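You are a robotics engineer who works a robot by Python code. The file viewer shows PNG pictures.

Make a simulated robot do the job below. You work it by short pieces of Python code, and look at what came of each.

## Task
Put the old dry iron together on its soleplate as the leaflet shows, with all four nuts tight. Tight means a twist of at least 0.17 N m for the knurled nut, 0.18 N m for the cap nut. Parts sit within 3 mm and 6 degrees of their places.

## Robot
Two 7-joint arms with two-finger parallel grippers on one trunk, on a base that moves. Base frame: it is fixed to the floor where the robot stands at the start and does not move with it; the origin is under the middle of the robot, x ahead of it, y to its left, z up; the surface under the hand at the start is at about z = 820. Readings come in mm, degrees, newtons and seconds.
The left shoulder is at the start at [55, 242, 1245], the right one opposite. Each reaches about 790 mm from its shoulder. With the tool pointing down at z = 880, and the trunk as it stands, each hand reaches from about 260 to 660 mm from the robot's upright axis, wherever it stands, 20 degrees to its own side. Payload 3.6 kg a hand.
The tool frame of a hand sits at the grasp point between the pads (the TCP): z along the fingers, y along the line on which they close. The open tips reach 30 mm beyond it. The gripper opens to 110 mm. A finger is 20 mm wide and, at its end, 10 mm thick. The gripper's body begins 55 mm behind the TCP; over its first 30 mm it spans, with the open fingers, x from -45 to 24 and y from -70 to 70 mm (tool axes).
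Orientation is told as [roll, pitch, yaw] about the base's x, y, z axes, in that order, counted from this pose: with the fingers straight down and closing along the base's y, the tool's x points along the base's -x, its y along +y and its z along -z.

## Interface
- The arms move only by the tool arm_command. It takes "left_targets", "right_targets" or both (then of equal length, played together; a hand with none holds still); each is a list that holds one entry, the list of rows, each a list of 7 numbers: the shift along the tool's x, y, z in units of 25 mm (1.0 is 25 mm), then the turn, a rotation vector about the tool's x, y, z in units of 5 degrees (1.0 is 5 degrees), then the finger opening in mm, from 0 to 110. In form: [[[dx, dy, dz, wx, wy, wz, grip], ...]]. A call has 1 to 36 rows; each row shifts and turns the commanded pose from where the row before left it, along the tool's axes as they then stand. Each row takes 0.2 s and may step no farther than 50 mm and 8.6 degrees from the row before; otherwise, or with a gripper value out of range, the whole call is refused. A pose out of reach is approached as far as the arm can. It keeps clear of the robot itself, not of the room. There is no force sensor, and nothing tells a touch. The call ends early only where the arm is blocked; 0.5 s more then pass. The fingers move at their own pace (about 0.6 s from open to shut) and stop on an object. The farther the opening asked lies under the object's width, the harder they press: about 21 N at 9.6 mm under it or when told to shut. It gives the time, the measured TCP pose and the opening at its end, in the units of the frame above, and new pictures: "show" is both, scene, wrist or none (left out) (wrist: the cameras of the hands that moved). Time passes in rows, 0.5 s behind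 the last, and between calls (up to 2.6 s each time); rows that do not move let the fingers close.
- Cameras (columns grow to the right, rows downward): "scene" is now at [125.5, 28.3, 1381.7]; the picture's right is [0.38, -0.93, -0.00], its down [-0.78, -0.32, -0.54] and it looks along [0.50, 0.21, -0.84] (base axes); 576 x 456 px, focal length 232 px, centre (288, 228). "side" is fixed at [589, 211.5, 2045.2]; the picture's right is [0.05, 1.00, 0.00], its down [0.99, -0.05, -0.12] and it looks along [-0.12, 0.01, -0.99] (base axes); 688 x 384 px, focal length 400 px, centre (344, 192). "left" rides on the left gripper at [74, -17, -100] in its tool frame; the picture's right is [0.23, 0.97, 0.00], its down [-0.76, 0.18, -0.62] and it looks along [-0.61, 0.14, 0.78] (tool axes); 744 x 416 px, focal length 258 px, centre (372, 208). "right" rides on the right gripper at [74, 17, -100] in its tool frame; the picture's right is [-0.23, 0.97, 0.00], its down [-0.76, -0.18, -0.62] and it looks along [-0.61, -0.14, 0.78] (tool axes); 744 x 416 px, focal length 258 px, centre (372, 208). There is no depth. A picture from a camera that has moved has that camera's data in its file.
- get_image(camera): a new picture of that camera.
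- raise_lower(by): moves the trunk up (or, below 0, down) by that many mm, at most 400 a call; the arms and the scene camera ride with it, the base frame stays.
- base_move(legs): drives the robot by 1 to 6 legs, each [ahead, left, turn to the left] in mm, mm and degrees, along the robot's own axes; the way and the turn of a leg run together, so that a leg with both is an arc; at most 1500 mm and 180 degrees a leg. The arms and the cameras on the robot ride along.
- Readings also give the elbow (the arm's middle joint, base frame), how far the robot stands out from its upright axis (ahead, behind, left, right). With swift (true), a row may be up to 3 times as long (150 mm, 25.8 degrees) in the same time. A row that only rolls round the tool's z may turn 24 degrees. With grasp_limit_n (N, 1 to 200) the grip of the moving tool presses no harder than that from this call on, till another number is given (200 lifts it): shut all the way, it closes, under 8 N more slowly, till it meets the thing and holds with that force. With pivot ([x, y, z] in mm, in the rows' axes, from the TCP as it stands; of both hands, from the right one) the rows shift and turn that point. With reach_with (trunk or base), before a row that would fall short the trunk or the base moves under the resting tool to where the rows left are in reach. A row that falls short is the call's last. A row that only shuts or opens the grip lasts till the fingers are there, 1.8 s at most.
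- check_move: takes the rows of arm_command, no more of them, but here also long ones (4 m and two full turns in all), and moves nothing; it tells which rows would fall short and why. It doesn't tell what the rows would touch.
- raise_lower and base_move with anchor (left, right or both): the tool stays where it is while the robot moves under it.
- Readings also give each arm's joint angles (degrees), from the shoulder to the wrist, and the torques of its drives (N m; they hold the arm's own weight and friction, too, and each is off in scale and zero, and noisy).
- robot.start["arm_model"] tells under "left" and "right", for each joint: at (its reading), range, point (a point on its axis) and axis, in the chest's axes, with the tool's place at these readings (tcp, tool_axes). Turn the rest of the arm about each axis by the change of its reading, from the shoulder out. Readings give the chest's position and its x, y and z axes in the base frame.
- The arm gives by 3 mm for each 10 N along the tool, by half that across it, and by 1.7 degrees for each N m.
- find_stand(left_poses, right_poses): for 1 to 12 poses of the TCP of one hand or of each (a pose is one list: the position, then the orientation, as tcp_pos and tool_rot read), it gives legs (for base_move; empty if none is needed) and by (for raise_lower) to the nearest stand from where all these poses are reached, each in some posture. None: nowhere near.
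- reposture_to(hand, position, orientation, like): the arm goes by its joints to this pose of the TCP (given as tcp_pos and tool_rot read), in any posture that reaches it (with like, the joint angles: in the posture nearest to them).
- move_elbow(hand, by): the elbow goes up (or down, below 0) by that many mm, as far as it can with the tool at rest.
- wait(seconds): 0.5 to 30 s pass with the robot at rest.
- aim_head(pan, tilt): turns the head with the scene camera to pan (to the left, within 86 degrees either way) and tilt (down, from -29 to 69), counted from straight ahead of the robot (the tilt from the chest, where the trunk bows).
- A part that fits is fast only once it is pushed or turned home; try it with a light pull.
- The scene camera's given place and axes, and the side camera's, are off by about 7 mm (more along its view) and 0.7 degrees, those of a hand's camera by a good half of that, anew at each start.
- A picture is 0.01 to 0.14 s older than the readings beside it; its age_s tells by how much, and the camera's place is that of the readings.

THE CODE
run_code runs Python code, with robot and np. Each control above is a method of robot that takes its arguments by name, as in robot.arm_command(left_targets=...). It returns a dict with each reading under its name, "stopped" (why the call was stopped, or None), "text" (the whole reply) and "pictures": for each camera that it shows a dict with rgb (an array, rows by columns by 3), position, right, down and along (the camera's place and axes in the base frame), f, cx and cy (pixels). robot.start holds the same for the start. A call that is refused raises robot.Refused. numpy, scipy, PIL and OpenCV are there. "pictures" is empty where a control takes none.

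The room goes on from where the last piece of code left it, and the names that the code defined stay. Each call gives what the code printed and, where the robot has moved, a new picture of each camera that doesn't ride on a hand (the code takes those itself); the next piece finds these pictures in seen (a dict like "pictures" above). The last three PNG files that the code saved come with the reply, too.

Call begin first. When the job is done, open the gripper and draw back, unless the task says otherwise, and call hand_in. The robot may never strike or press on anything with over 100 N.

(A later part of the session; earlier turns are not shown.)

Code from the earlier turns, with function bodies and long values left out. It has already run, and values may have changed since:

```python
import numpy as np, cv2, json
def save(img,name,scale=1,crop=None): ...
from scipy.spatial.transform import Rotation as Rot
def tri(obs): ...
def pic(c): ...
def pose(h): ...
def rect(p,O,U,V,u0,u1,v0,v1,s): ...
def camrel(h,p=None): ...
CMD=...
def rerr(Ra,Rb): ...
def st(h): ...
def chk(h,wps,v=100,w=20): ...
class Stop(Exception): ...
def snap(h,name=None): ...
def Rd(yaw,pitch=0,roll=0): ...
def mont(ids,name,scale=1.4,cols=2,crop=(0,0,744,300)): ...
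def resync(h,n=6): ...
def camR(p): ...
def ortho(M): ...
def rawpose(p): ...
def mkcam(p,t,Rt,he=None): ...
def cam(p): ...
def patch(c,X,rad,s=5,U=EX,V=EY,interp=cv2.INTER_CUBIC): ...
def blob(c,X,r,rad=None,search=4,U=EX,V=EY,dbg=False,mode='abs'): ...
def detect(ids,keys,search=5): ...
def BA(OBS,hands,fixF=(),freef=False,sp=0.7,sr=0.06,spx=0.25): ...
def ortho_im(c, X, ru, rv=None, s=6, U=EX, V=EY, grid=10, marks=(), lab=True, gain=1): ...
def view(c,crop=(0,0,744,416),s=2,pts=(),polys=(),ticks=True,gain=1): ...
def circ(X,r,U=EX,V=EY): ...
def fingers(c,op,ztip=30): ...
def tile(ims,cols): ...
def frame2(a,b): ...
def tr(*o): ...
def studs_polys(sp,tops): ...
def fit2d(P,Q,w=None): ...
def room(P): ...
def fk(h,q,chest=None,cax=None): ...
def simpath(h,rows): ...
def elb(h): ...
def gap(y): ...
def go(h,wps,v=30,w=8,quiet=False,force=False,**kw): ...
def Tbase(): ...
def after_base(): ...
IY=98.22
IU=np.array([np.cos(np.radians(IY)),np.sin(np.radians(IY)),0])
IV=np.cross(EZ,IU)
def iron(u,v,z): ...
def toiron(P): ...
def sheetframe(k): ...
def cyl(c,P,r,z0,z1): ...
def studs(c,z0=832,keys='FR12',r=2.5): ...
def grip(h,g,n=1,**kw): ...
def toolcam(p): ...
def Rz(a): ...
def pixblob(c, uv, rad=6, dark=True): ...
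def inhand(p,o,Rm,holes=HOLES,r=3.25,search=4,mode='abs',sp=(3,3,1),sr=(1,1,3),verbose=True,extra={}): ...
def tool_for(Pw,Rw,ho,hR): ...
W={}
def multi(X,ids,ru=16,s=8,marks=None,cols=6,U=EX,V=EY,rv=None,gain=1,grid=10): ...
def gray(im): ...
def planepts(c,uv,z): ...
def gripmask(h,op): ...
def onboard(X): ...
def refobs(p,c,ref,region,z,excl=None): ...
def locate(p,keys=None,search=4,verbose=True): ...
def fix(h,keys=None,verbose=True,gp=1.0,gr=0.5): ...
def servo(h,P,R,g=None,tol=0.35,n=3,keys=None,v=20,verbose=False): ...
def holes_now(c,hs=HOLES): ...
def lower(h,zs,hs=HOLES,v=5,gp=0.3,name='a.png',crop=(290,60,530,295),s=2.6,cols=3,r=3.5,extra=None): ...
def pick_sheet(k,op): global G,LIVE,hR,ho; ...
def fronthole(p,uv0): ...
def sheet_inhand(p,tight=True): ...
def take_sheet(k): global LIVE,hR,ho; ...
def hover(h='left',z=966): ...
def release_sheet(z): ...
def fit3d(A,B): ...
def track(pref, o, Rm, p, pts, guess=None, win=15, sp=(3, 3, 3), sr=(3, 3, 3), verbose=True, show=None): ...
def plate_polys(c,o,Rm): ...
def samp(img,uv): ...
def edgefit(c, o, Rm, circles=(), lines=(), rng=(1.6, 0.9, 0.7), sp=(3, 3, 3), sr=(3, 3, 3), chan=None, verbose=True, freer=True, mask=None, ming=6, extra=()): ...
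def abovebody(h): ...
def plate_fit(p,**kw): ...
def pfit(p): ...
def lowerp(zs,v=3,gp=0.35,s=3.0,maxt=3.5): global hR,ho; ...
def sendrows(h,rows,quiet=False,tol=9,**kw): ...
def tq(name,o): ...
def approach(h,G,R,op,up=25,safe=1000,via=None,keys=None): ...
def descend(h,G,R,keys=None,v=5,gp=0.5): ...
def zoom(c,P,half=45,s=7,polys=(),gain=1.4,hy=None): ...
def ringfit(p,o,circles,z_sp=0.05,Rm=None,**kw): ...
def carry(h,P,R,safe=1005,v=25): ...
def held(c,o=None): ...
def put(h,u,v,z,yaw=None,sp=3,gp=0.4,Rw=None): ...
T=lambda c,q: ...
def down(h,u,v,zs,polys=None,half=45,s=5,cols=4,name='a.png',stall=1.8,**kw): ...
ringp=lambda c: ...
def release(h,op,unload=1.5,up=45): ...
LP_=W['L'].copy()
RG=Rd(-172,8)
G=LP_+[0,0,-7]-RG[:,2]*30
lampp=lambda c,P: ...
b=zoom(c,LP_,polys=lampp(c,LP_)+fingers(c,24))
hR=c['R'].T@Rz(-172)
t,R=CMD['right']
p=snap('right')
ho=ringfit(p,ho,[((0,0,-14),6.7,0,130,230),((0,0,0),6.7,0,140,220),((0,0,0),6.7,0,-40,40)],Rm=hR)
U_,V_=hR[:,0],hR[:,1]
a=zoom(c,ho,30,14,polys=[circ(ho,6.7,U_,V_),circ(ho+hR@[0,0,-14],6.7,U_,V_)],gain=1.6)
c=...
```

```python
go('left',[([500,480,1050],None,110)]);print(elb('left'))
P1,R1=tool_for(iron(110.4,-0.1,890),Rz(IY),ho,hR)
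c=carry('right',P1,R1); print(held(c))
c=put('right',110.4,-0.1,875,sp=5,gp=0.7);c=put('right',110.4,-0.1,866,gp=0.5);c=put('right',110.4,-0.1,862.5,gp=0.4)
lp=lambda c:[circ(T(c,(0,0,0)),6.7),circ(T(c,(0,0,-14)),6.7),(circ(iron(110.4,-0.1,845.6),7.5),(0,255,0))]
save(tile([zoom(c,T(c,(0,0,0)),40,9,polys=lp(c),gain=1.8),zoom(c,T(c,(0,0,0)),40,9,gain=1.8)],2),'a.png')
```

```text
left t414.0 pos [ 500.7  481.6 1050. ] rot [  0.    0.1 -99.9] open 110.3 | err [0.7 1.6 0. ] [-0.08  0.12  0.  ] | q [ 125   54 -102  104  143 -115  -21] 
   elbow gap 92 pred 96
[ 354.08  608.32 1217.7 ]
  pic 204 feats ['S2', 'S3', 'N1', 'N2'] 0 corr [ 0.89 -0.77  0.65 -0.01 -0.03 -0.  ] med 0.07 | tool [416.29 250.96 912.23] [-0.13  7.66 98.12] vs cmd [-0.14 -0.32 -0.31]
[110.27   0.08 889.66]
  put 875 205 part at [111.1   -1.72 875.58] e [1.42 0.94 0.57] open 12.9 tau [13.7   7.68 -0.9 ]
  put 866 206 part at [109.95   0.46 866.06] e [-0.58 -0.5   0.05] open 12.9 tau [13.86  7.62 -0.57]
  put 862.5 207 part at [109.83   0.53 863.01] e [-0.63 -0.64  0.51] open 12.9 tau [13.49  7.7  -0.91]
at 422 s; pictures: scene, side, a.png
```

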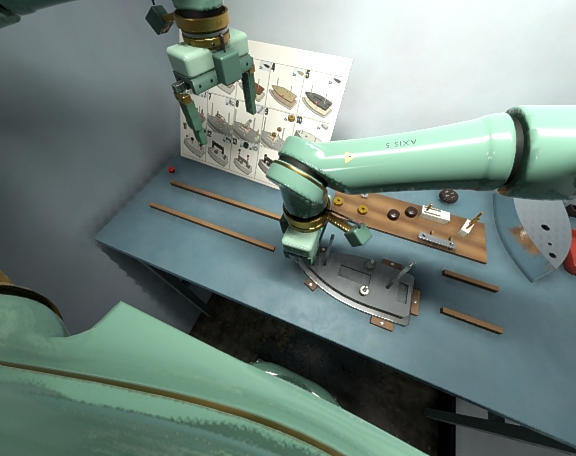

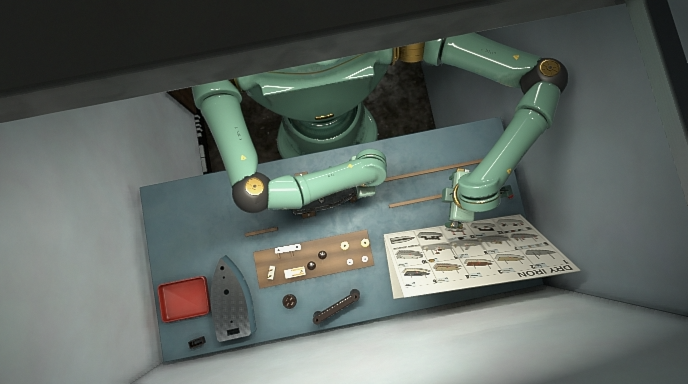

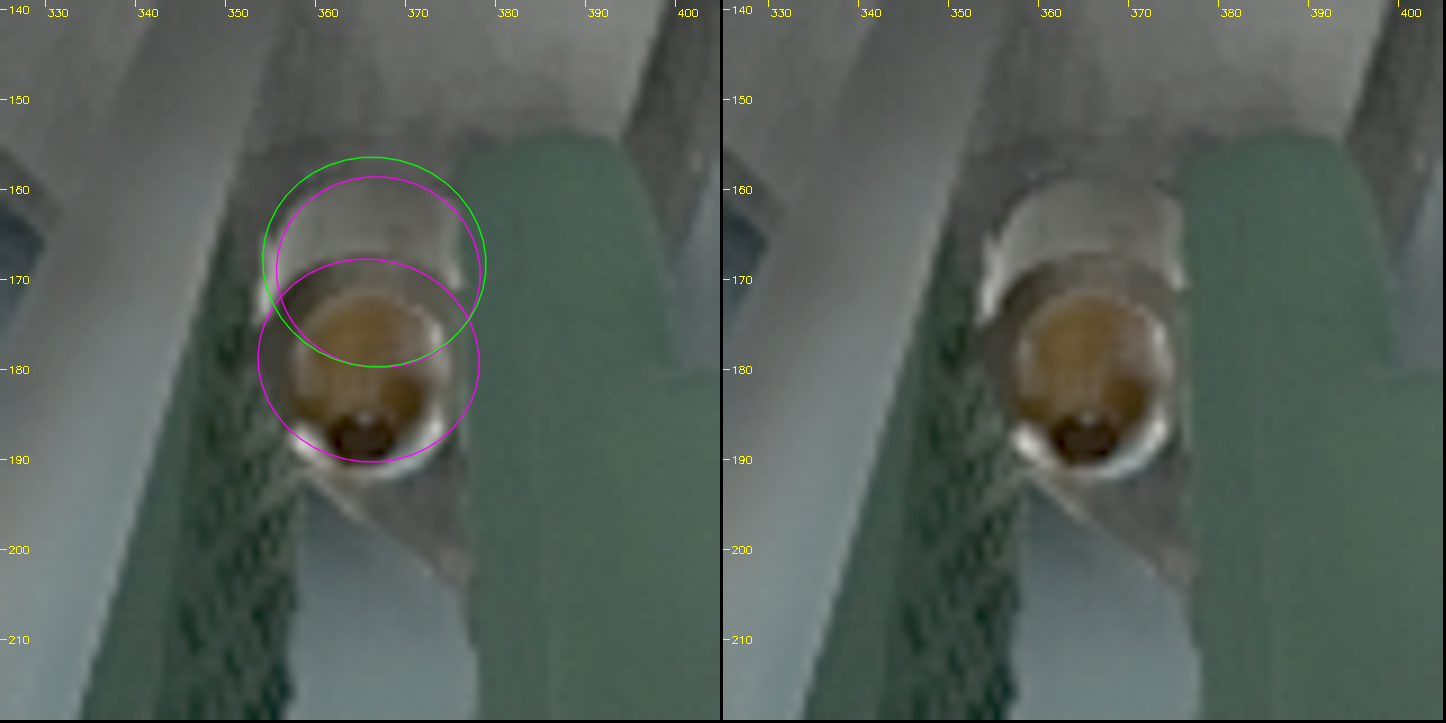

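```python
c=down('right',110.1,-0.1,[860.8,858,856,854.8],lp,gp=0.3,cols=4,sp=1.5,stall=1.3)
```

```text
put 860.8 208 part at [110.1   -0.76 861.06] e [0.75 0.24 0.24] open 12.9 tau [13.74  7.6  -0.79]
  put 858 209 part at [110.72   0.45 858.85] e [-0.68  0.56  0.84] open 12.9 tau [13.28  7.29 -0.85]
  put 856 210 part at [111.1   -0.28 855.81] e [-0.02  1.04 -0.2 ] open 12.9 tau [13.59  7.62 -0.46]
  put 854.8 211 part at [111.12  -0.42 855.02] e [0.11 1.07 0.21] open 12.9 tau [13.7   7.34 -0.25]
at 425 s; pictures: scene, side, a.png
```

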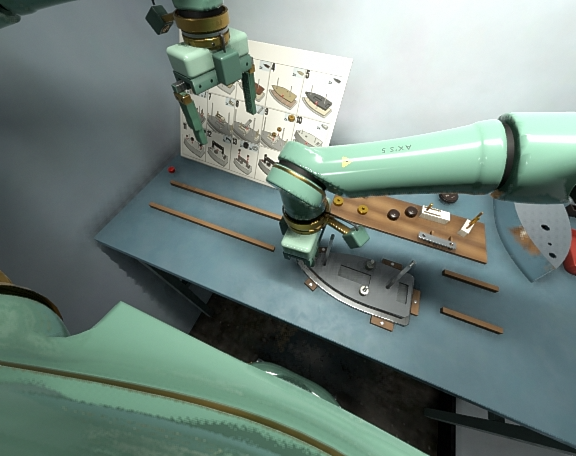

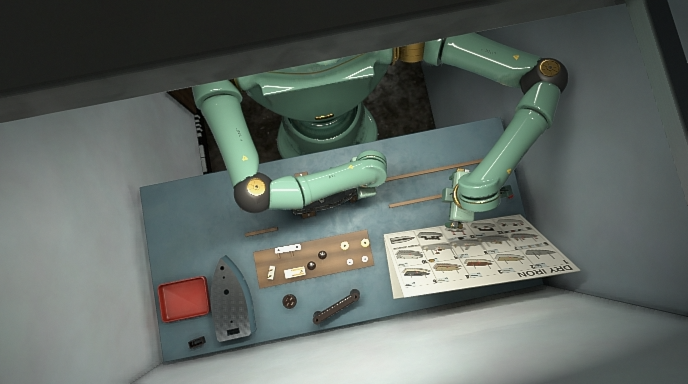

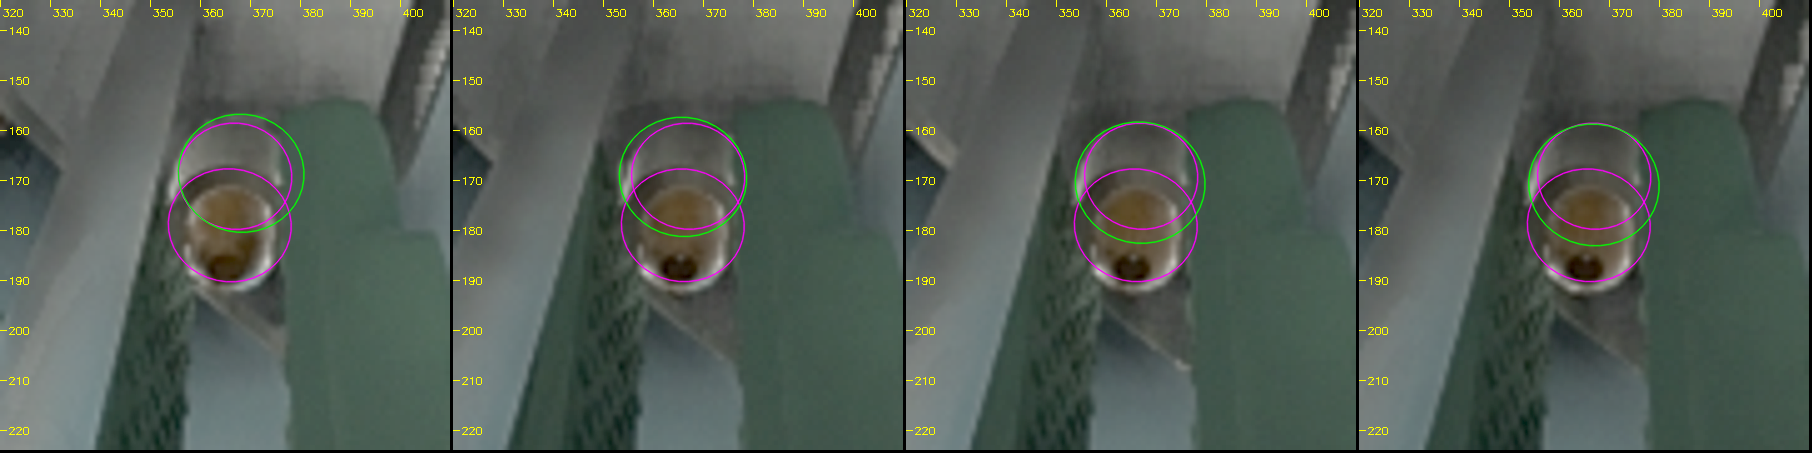

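```python
c=down('right',110.3,-0.1,[853.6],lp,gp=0,cols=4,sp=1.5,stall=1.3,name='b.png')
c1=release('right',23,unload=0.5,up=40)
t,R=CMD['right']
go('right',[(t+[0,0,100],None,40,15),(iron(100,-30,1010),Rd(-200,8),60),(iron(60,-15,1010),Rd(-172,20),110),(None,None,110)]);c2=fix('right')
lq=lambda z:[circ(iron(110.4,-0.1,z),7),(circ(iron(110.4,-0.1,845.6),7.5),(0,255,0))]
save(tile([zoom(c,iron(110.4,0,850),30,10,polys=lq(855),gain=1.6) for c in (c1,c2)]+[zoom(pic('scene'),iron(110,0,850),20,15)],3),'a.png')
```

```text
put 853.6 212 part at [110.71  -0.26 854.8 ] e [0.01 0.41 1.2 ] open 12.9 tau [12.69  6.22 -0.28]
   grip 23 -> 22.8
right t433.0 pos [ 438.8  200.6 1008.6] rot [   0.2   19.8 -172.1] open 110.1 | err [-0.32  0.72 -1.4 ] [-0.21  0.17 -0.17] | q [ 130    9 -103  121 -114   90   83] 
  pic 214 feats ['S1', 'S2', 'S3', 'S4'] 0 corr [-0.01 -0.17  0.03 -0.    0.01  0.03] med 0.08 | tool [ 438.64  200.87 1008.54] [   0.18   19.79 -172.02] vs cmd [-0.48  0.99 -1.46]
at 433 s; pictures: scene, side, b.png, a.png
```

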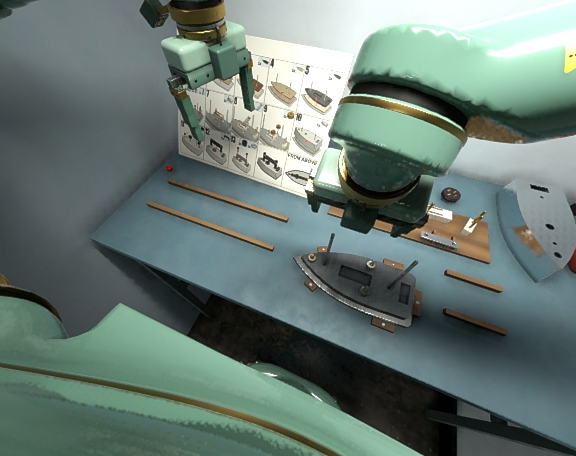

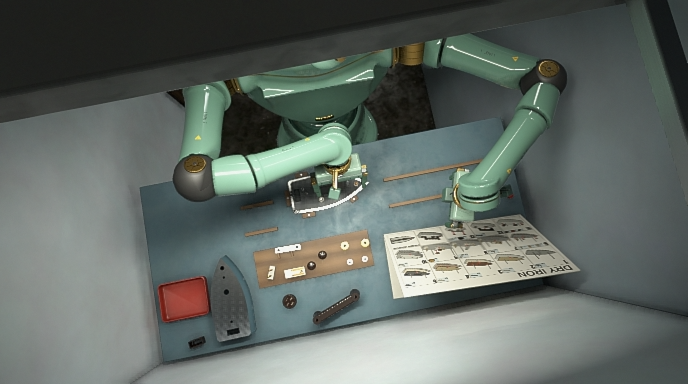

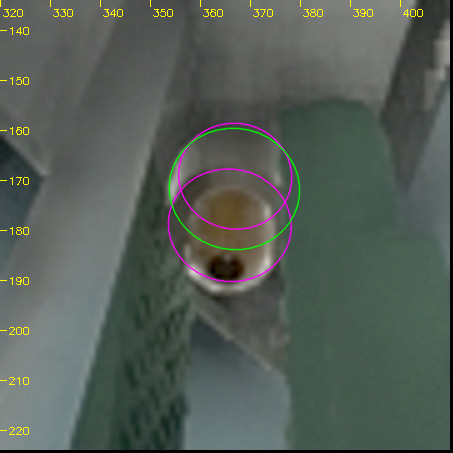

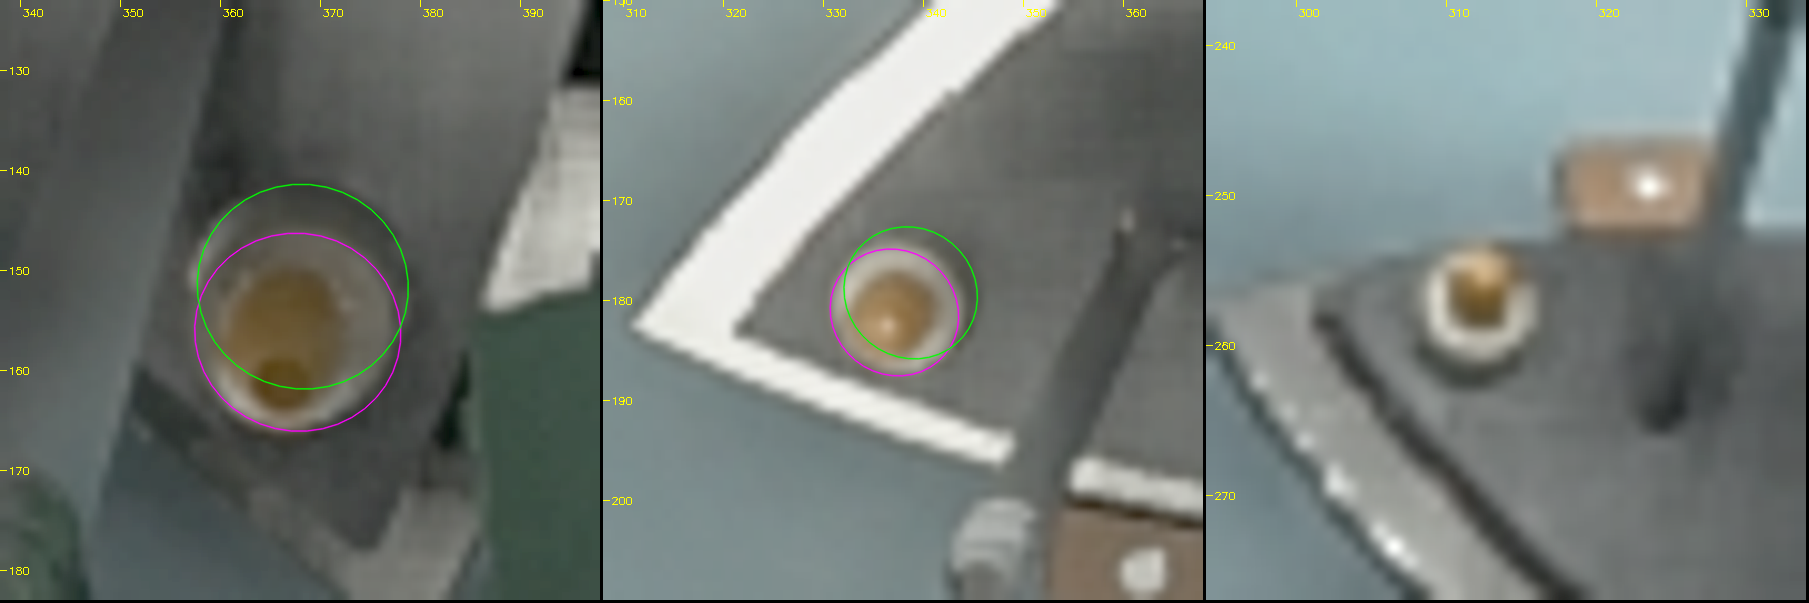

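```python
def rectlines(a,b,z=0,pol=-1,sides='0123'):
    L=[((a,-b,z),(a,b,z),(1,0,0),pol),((-a,b,z),(a,b,z),(0,1,0),pol),((-a,-b,z),(-a,b,z),(-1,0,0),pol),((-a,-b,z),(a,-b,z),(0,-1,0),pol)]
    return [L[int(i)] for i in sides]
def boxp(o,Rm,a,b,h):
    top=np.array([(a,b,0),(-a,b,0),(-a,-b,0),(a,-b,0),(a,b,0)],float)
    return [o+top@Rm.T,o+(top-[0,0,h])@Rm.T]
TO=np.mean([W[k] for k in('Ta','Tb','Tc','Td')],0);TRm=Rz(-102.2)
rs=[edgefit(cam(i),TO,TRm,[],rectlines(7.9,18.9),sp=(2,2,0.1),sr=(0.01,0.01,3)) for i in (172,171,25,5,35,169)]
TO=np.mean([r_[0] for r_ in rs],0);ty=np.mean([Rot.from_matrix(r_[1]).as_euler('xyz',degrees=True)[2] for r_ in rs]);print(TO,ty)
RG=Rd(ty,8);G=TO+[0,0,-9.3]-RG[:,2]*30
c=approach('right',G,RG,50,up=28,safe=1010)
b=zoom(c,TO,60,5,polys=boxp(TO,Rz(ty),7.9,18.9,17)+fingers(c,50))
c=descend('right',G,RG)
save(tile([b,zoom(c,TO,60,5,polys=boxp(TO,Rz(ty),7.9,18.9,17)+fingers(c,50))],2),'a.png')
ho=c['R'].T@(TO-c['t']);hR=c['R'].T@Rz(ty);print(ho)
```

```text
edgefit o [667.84 -16.32 845.25] rpy [   0.     -0.   -102.51] dr [] n 38 / 42 med 0.108
   edgefit o [667.84 -16.83 845.26] rpy [   0.    -0.  -102.5] dr [] n 39 / 42 med 0.132
   edgefit o [668.13 -16.43 845.26] rpy [   0.     -0.   -102.29] dr [] n 37 / 42 med 0.129
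   edgefit o [667.97 -16.95 845.26] rpy [   0.     -0.   -102.44] dr [] n 39 / 42 med 0.11399999999999999
   edgefit o [668.35 -16.03 845.26] rpy [   0.     -0.   -102.68] dr [] n 37 / 42 med 0.21
   edgefit o [667.91 -16.31 845.25] rpy [   0.     -0.   -103.25] dr [] n 35 / 42 med 0.09
[668.01 -16.48 845.26] -102.61232833167925
  pic 216 feats ['S1', 'S4', 'XA', 'XB'] 0 corr [-0.34  0.3  -0.6  -0.02 -0.05  0.01] med 0.15 | tool [666.25 -20.17 894.05] [  -0.06    8.   -102.74] vs cmd [-0.84  0.38  0.38]
  pic 217 feats ['S1', 'XA', 'XB'] 0 corr [-1.    0.45 -0.24 -0.01 -0.04  0.01] med 0.14 | tool [666.37 -21.39 865.78] [  -0.07    8.05 -102.69] vs cmd [-0.73 -0.83  0.12]
[ 2.22  0.55 21.04]
at 440 s; pictures: scene, side, a.png
```

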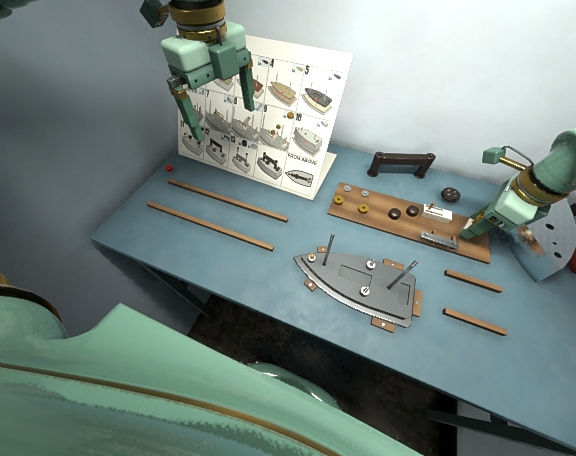

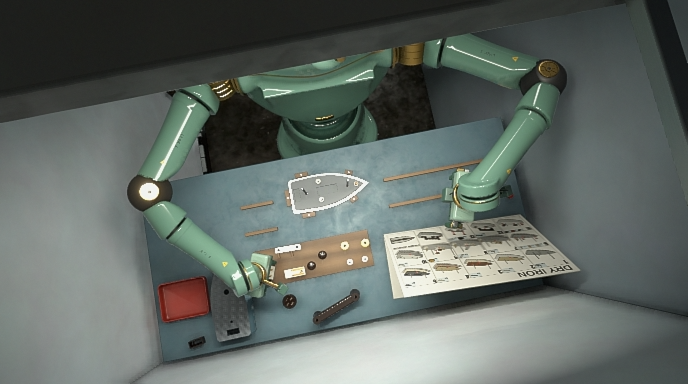

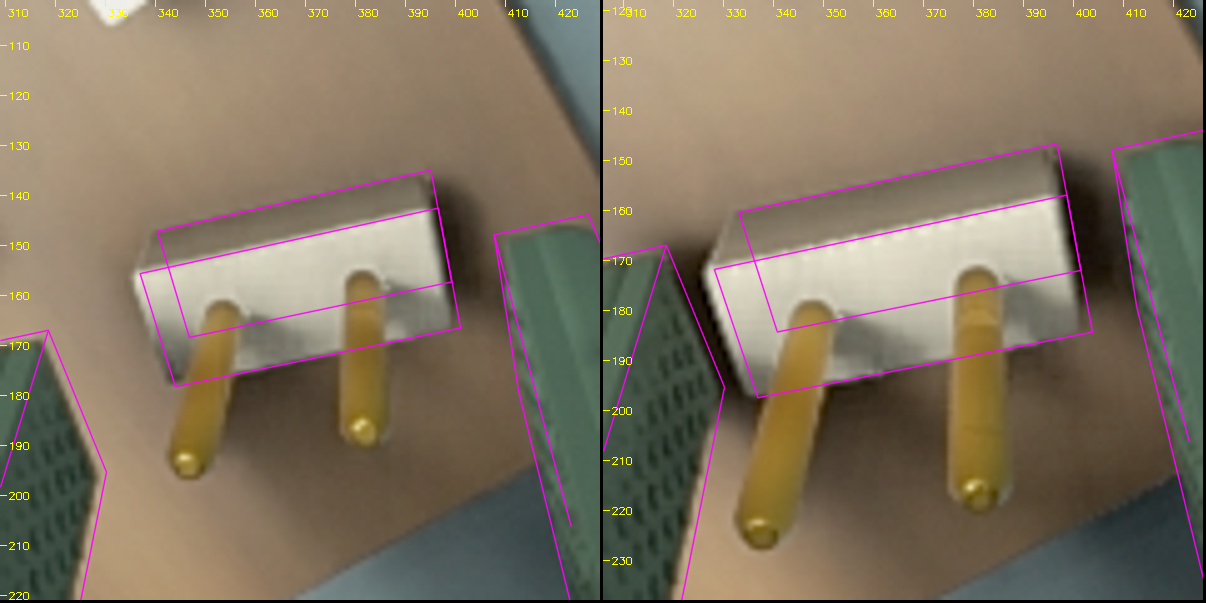

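```python
grip('right',42);grip('right',28,2)
go('right',[(G+[0,0,25],None,None,6),(G+[0,0,70],None,None,20)],quiet=True)
ho[1]=0
p=snap('right');c=toolcam(p)
ho,hR=edgefit(c,ho,hR,[],rectlines(7.9,18.9,0,0,'02')+rectlines(7.9,18.9,-17,0,'2'),sp=(2,0.1,0.1),sr=(0.01,0.01,1))
a=zoom(c,ho,55,6,polys=boxp(ho,hR,7.9,18.9,17),gain=1.6)
ims=[]
for i in (168,214,172):
    ims.append(ortho_im(cam(i),iron(-70,0,845.6),16,26,11,IU,IV,gain=1.6,grid=5))
save(tile(ims,3),'b.png')
P1,R1=tool_for(iron(-70.2,0,900),Rz(IY-180),ho,hR)
c=carry('right',P1,R1,safe=1010); print(held(c))
c=put('right',-70.2,0,880,yaw=IY-180,sp=5,gp=0.7)
pk=lambda u0,u1,b:np.array([iron(u,v,845.6) for u,v in[(u0,b),(u1,b),(u1,-b),(u0,-b),(u0,b)]])
tp_=lambda c:boxp(T(c,(0,0,0)),c['R']@hR,7.9,18.9,17)+[(pk(-79,-61.4,19.7),(0,255,0))]
save(tile([a,zoom(c,T(c,(0,0,-8)),55,6,polys=tp_(c),gain=1.8)],2),'a.png')
```

```text
grip 42 -> 42.2
   grip 28 -> 37.1
   edgefit o [ 2.28  0.   21.04] rpy [ 0.06 -8.05  0.16] dr [] n 43 / 45 med 0.159
  pic 219 feats ['S0', 'S4', 'XA', 'XB'] 0 corr [ 0.65  0.56  0.36 -0.   -0.01  0.01] med 0.04 | tool [442.71  64.32 921.61] [ -0.19   8.22 -82.01] vs cmd [-0.93  0.59  1.09]
[-69.42   0.87 901.11]
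  put 880 220 part at [-69.67  -1.79 879.25] e [ 1.74  0.73 -0.77] open 37.1 tau [12.9   7.04 -0.26]
at 449 s; pictures: scene, side, b.png, a.png
```

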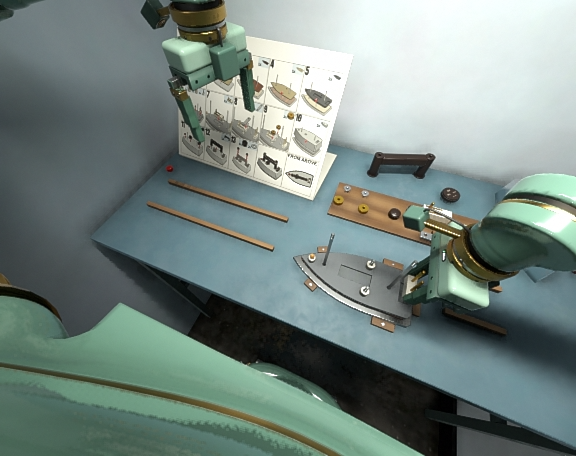

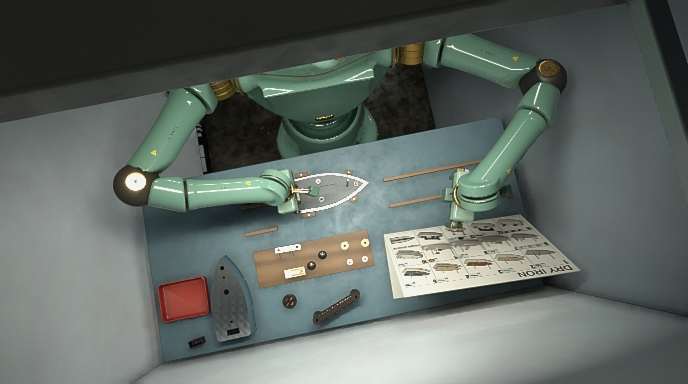

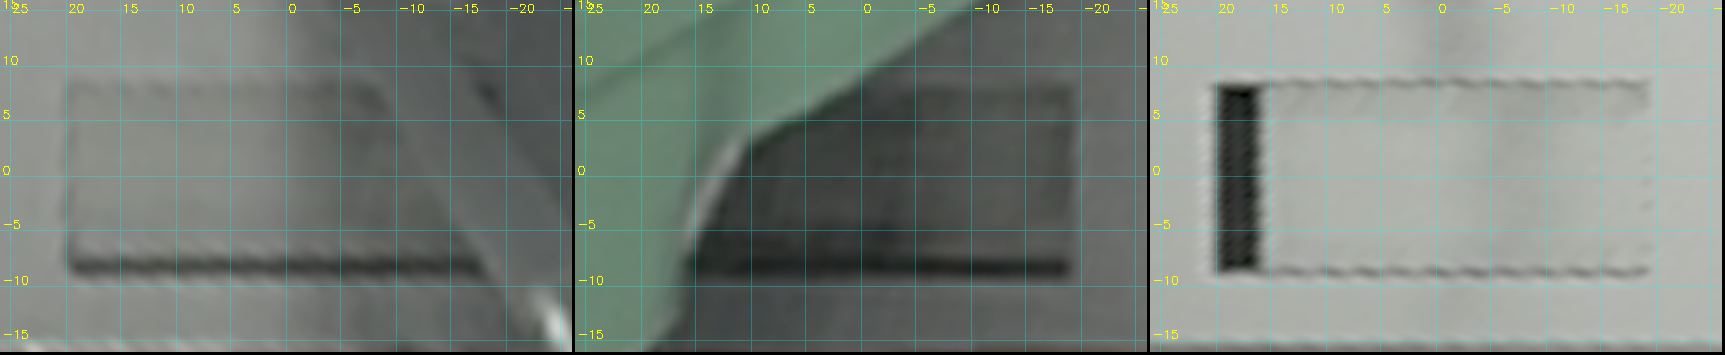

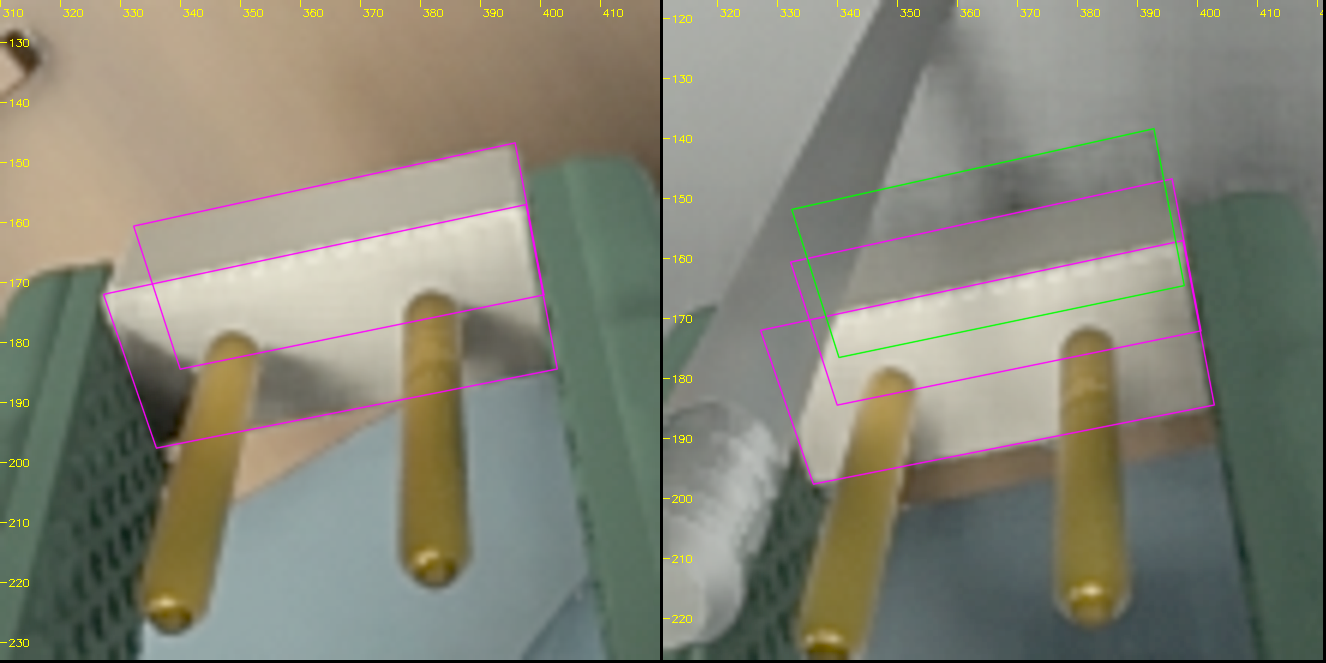

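```python
c=down('right',-70.3,0.4,[871,866,864,861,859,857.5],tp_,half=50,s=5,gp=0.35,cols=3,sp=2,stall=1.4,yaw=IY-180)
```

```text
put 871 221 part at [-70.15   0.02 870.55] e [ 0.39  0.14 -0.46] open 37.1 tau [12.32  6.82 -0.45]
  put 866 222 part at [-70.52   0.25 866.11] e [ 0.17 -0.11  0.13] open 37.1 tau [12.21  6.73 -0.28]
  put 864 223 part at [-70.11   0.7  863.43] e [-0.33  0.27 -0.54] open 37.1 tau [12.22  6.95 -0.29]
  put 861 224 part at [-70.24   0.45 860.61] e [-0.06  0.13 -0.37] open 37.1 tau [12.49  6.7   0.09]
  put 859 225 part at [-70.29  -0.01 858.72] e [ 0.39  0.15 -0.26] open 37.1 tau [12.51  6.79 -0.02]
  put 857.5 226 part at [-70.22  -0.25 857.87] e [0.69 0.11 0.35] open 37.1 tau [11.9   6.11 -0.04]
at 454 s; pictures: scene, side, a.png
```

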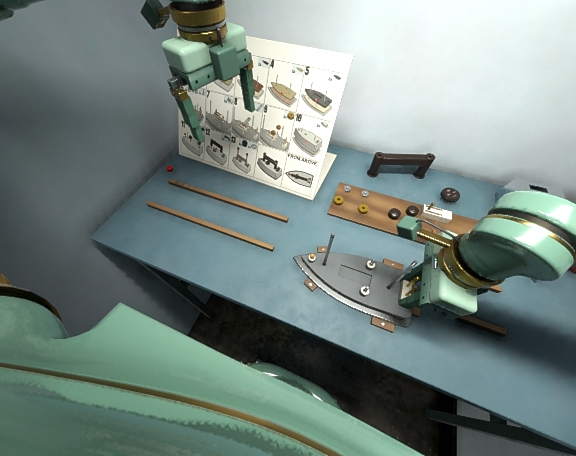

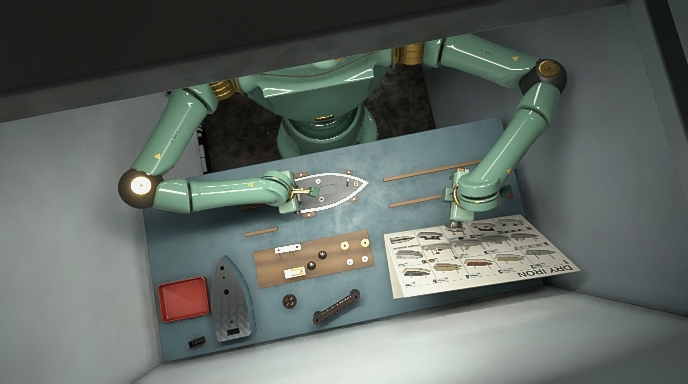

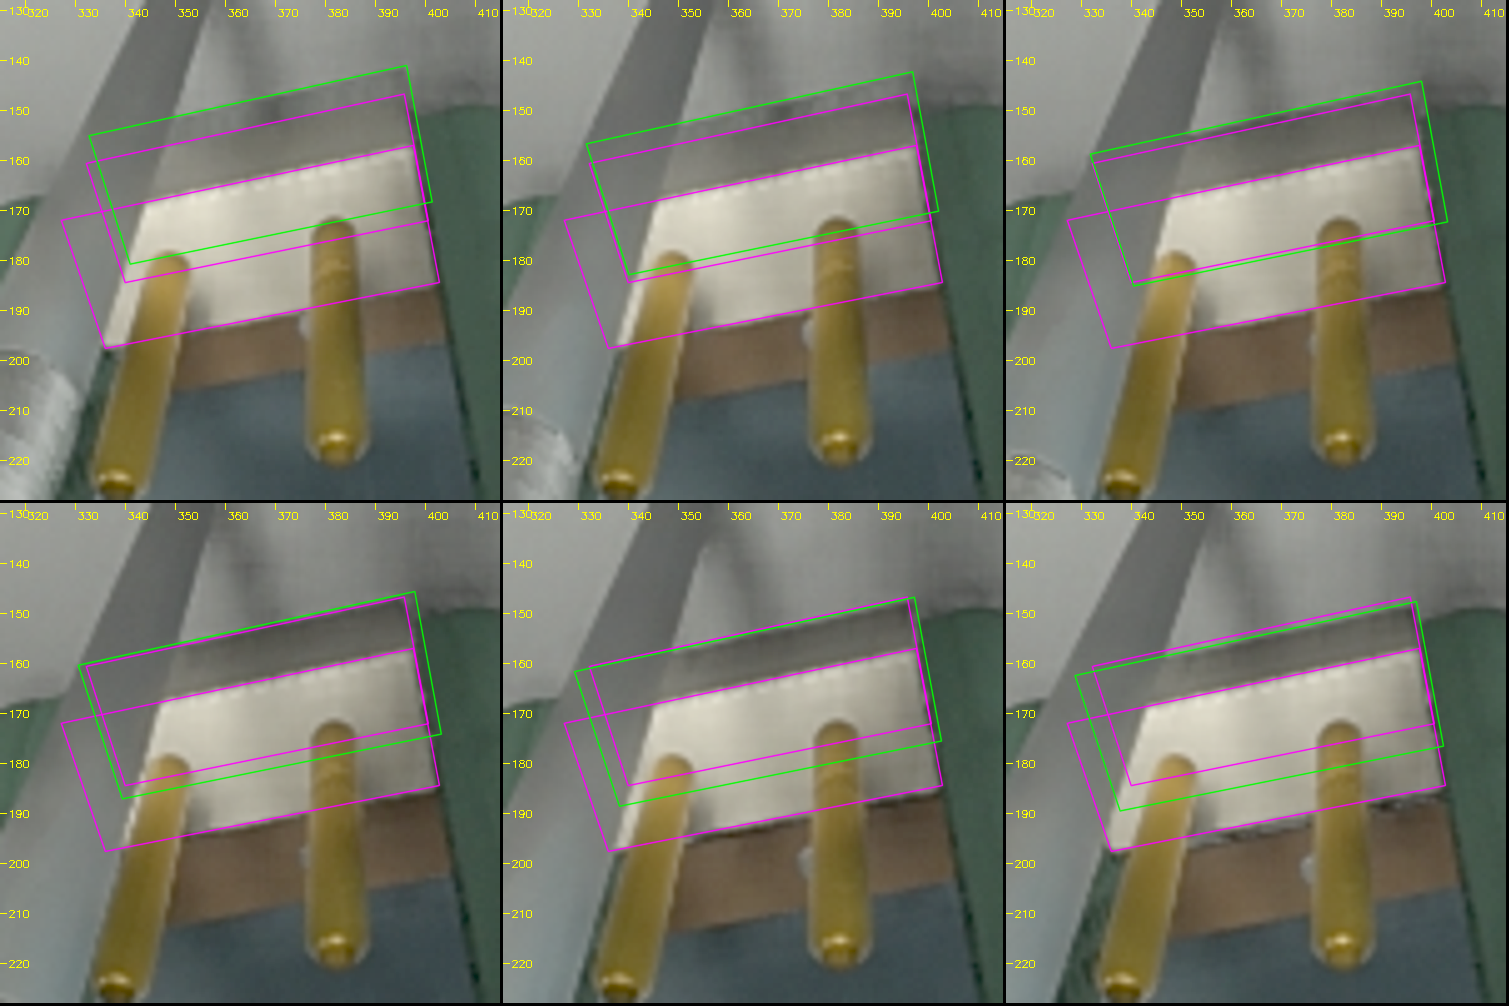

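```python
import time
st('right')
t,R=CMD['right']
go('right',[(t-[0,0,0.7],None,None),(None,None,None)],quiet=True)
c0=fix('right',gp=0,gr=0); print(held(c0))
c=release('right',48,unload=0.7,up=45)
t,R=CMD['right']
go('right',[(t+[0,0,45],None,48,12),(None,None,48)],quiet=True); c2=fix('right',gp=0.5)
ims=[]
for cc in (c0,c,c2):
    ims.append(zoom(cc,iron(-70.3,0,860),60,5,polys=boxp(iron(-70.3,0,857.9),Rz(IY),8,19,17)))
save(tile(ims,3),'a.png'); save(c2['rgb'],'b.png',2)
```

```text
right t454.2 pos [443.8  62.8 878.2] rot [ -0.3   8.3 -82. ] open 37.1 | err [ 0.29 -0.8   0.06] [ 0.17  0.19 -0.02] | q [ 116   39 -121  130 -113   68  -20] 
  pic 227 feats ['S0', 'S4', 'XA', 'XB'] 0 corr [-0.24  0.6  -0.17  0.    0.01  0.08] med 0.07 | tool [443.93  63.76 878.38] [ -0.24   8.13 -81.99] vs cmd [0.42 0.16 0.94]
[-70.17  -0.23 857.87]
   grip 48 -> 48.0
  pic 229 feats ['S0', 'S1', 'S4', 'XA', 'XB'] 0 corr [ 0.22 -0.4   0.73 -0.01 -0.    0.02] med 0.1 | tool [443.84  64.02 966.32] [ -0.3    8.19 -82.1 ] vs cmd [-0.5   0.37 -0.94]
at 458 s; pictures: scene, side, a.png, b.png
```

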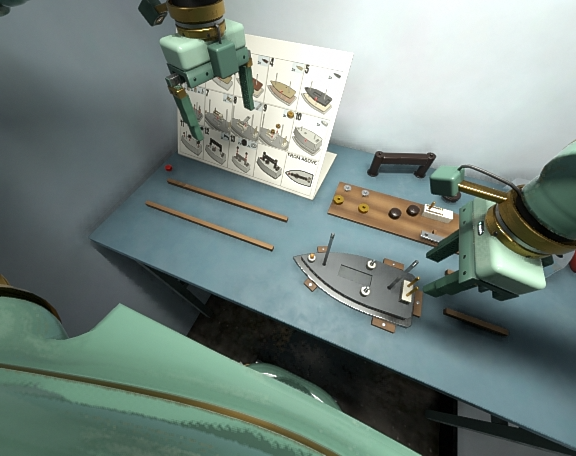

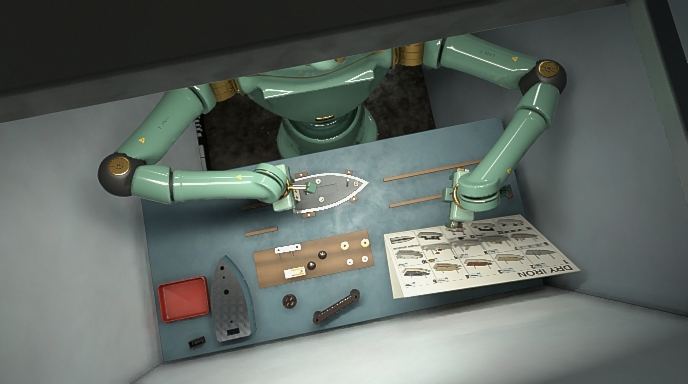

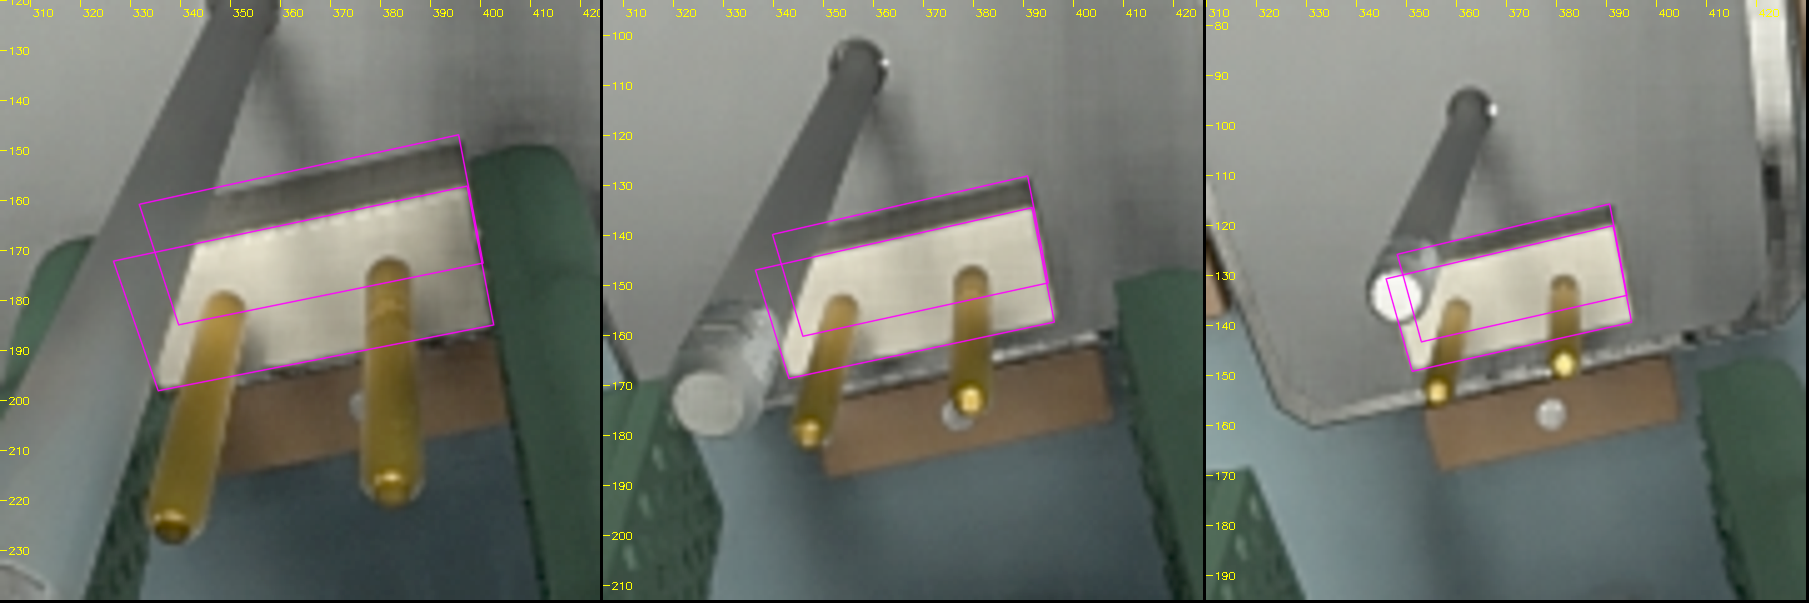

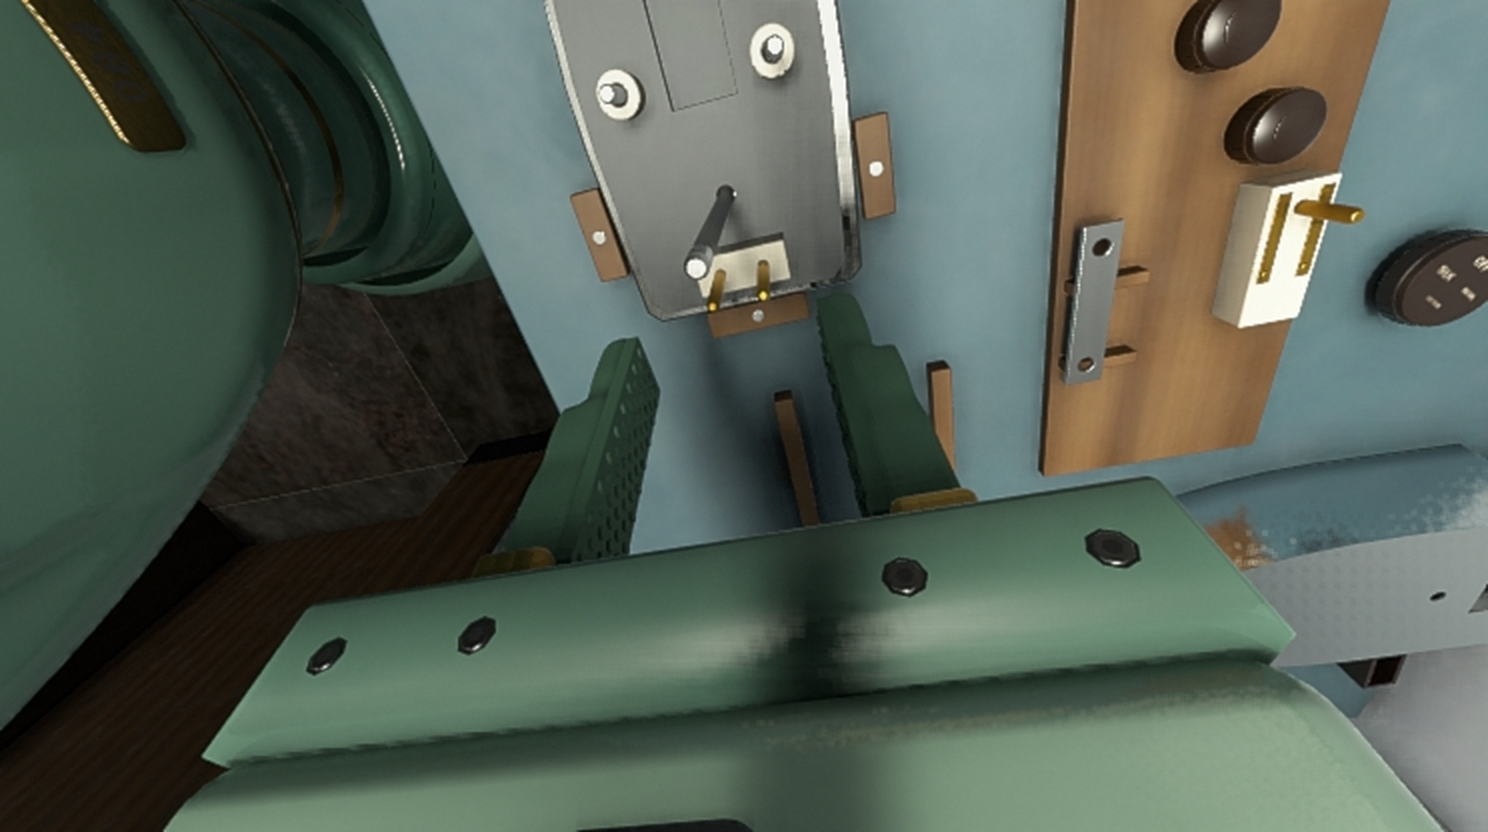

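```python
h='right'
Hc=np.mean([W[k] for k in('He','Hf','Hg','Hh')],0); d=(W['He']+W['Hf']-W['Hg']-W['Hh']); hy=np.degrees(np.arctan2(d[1],d[0])); print(Hc,hy)
cur=CMD[h][0]
G=np.array([Hc[0],Hc[1],0])+3*Rz(hy)[:,0]+[0,0,865.5]
R=Rd(hy)
wps=[([cur[0],cur[1],1005],None,40),([560,60,1005],Rd(-172),40),([G[0],G[1],1005],R,40),(G+[0,0,60],R,40,20)]
chk(h,wps)
go(h,wps); c=fix(h,gp=1,gr=0.7)
go(h,[(G+[0,0,40],R,40,8),(None,None,40)],quiet=True); c=fix(h,gp=0.8,gr=0.5)
save(c['rgb'],'b.png',2)
save(zoom(c,Hc,70,7,polys=boxp(Hc,Rz(hy),30,11.75,17.5)+cyl(c,W['Hs'],2.5,846,869)+fingers(c,40)),'a.png')
```

```text
[670.32  53.26 846.1 ] 98.58779400299525
every row is in reach
right t464.9 pos [668.2  55.7 928.9] rot [-0.3 -0.2 99. ] open 40.3 | err [-1.68 -0.53  3.4 ] [ 0.24 -0.27  0.41] | q [ 116   24 -118   74  -96   87  108] 
  pic 230 feats ['S1', 'S4', 'XA', 'XB'] 0 corr [-0.06  0.04 -0.47 -0.   -0.   -0.02] med 0.06 | tool [668.53  56.22 927.69] [-0.24 -0.19 99.05] vs cmd [-1.35 -0.01  2.19]
  pic 231 feats ['S1', 'S4', 'XA', 'XB'] 0 corr [-0.71 -0.75 -0.66 -0.   -0.   -0.05] med 0.08 | tool [670.46  56.54 905.13] [-0.15 -0.17 98.62] vs cmd [ 0.59  0.31 -0.37]
at 466 s; pictures: scene, side, b.png, a.png
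```

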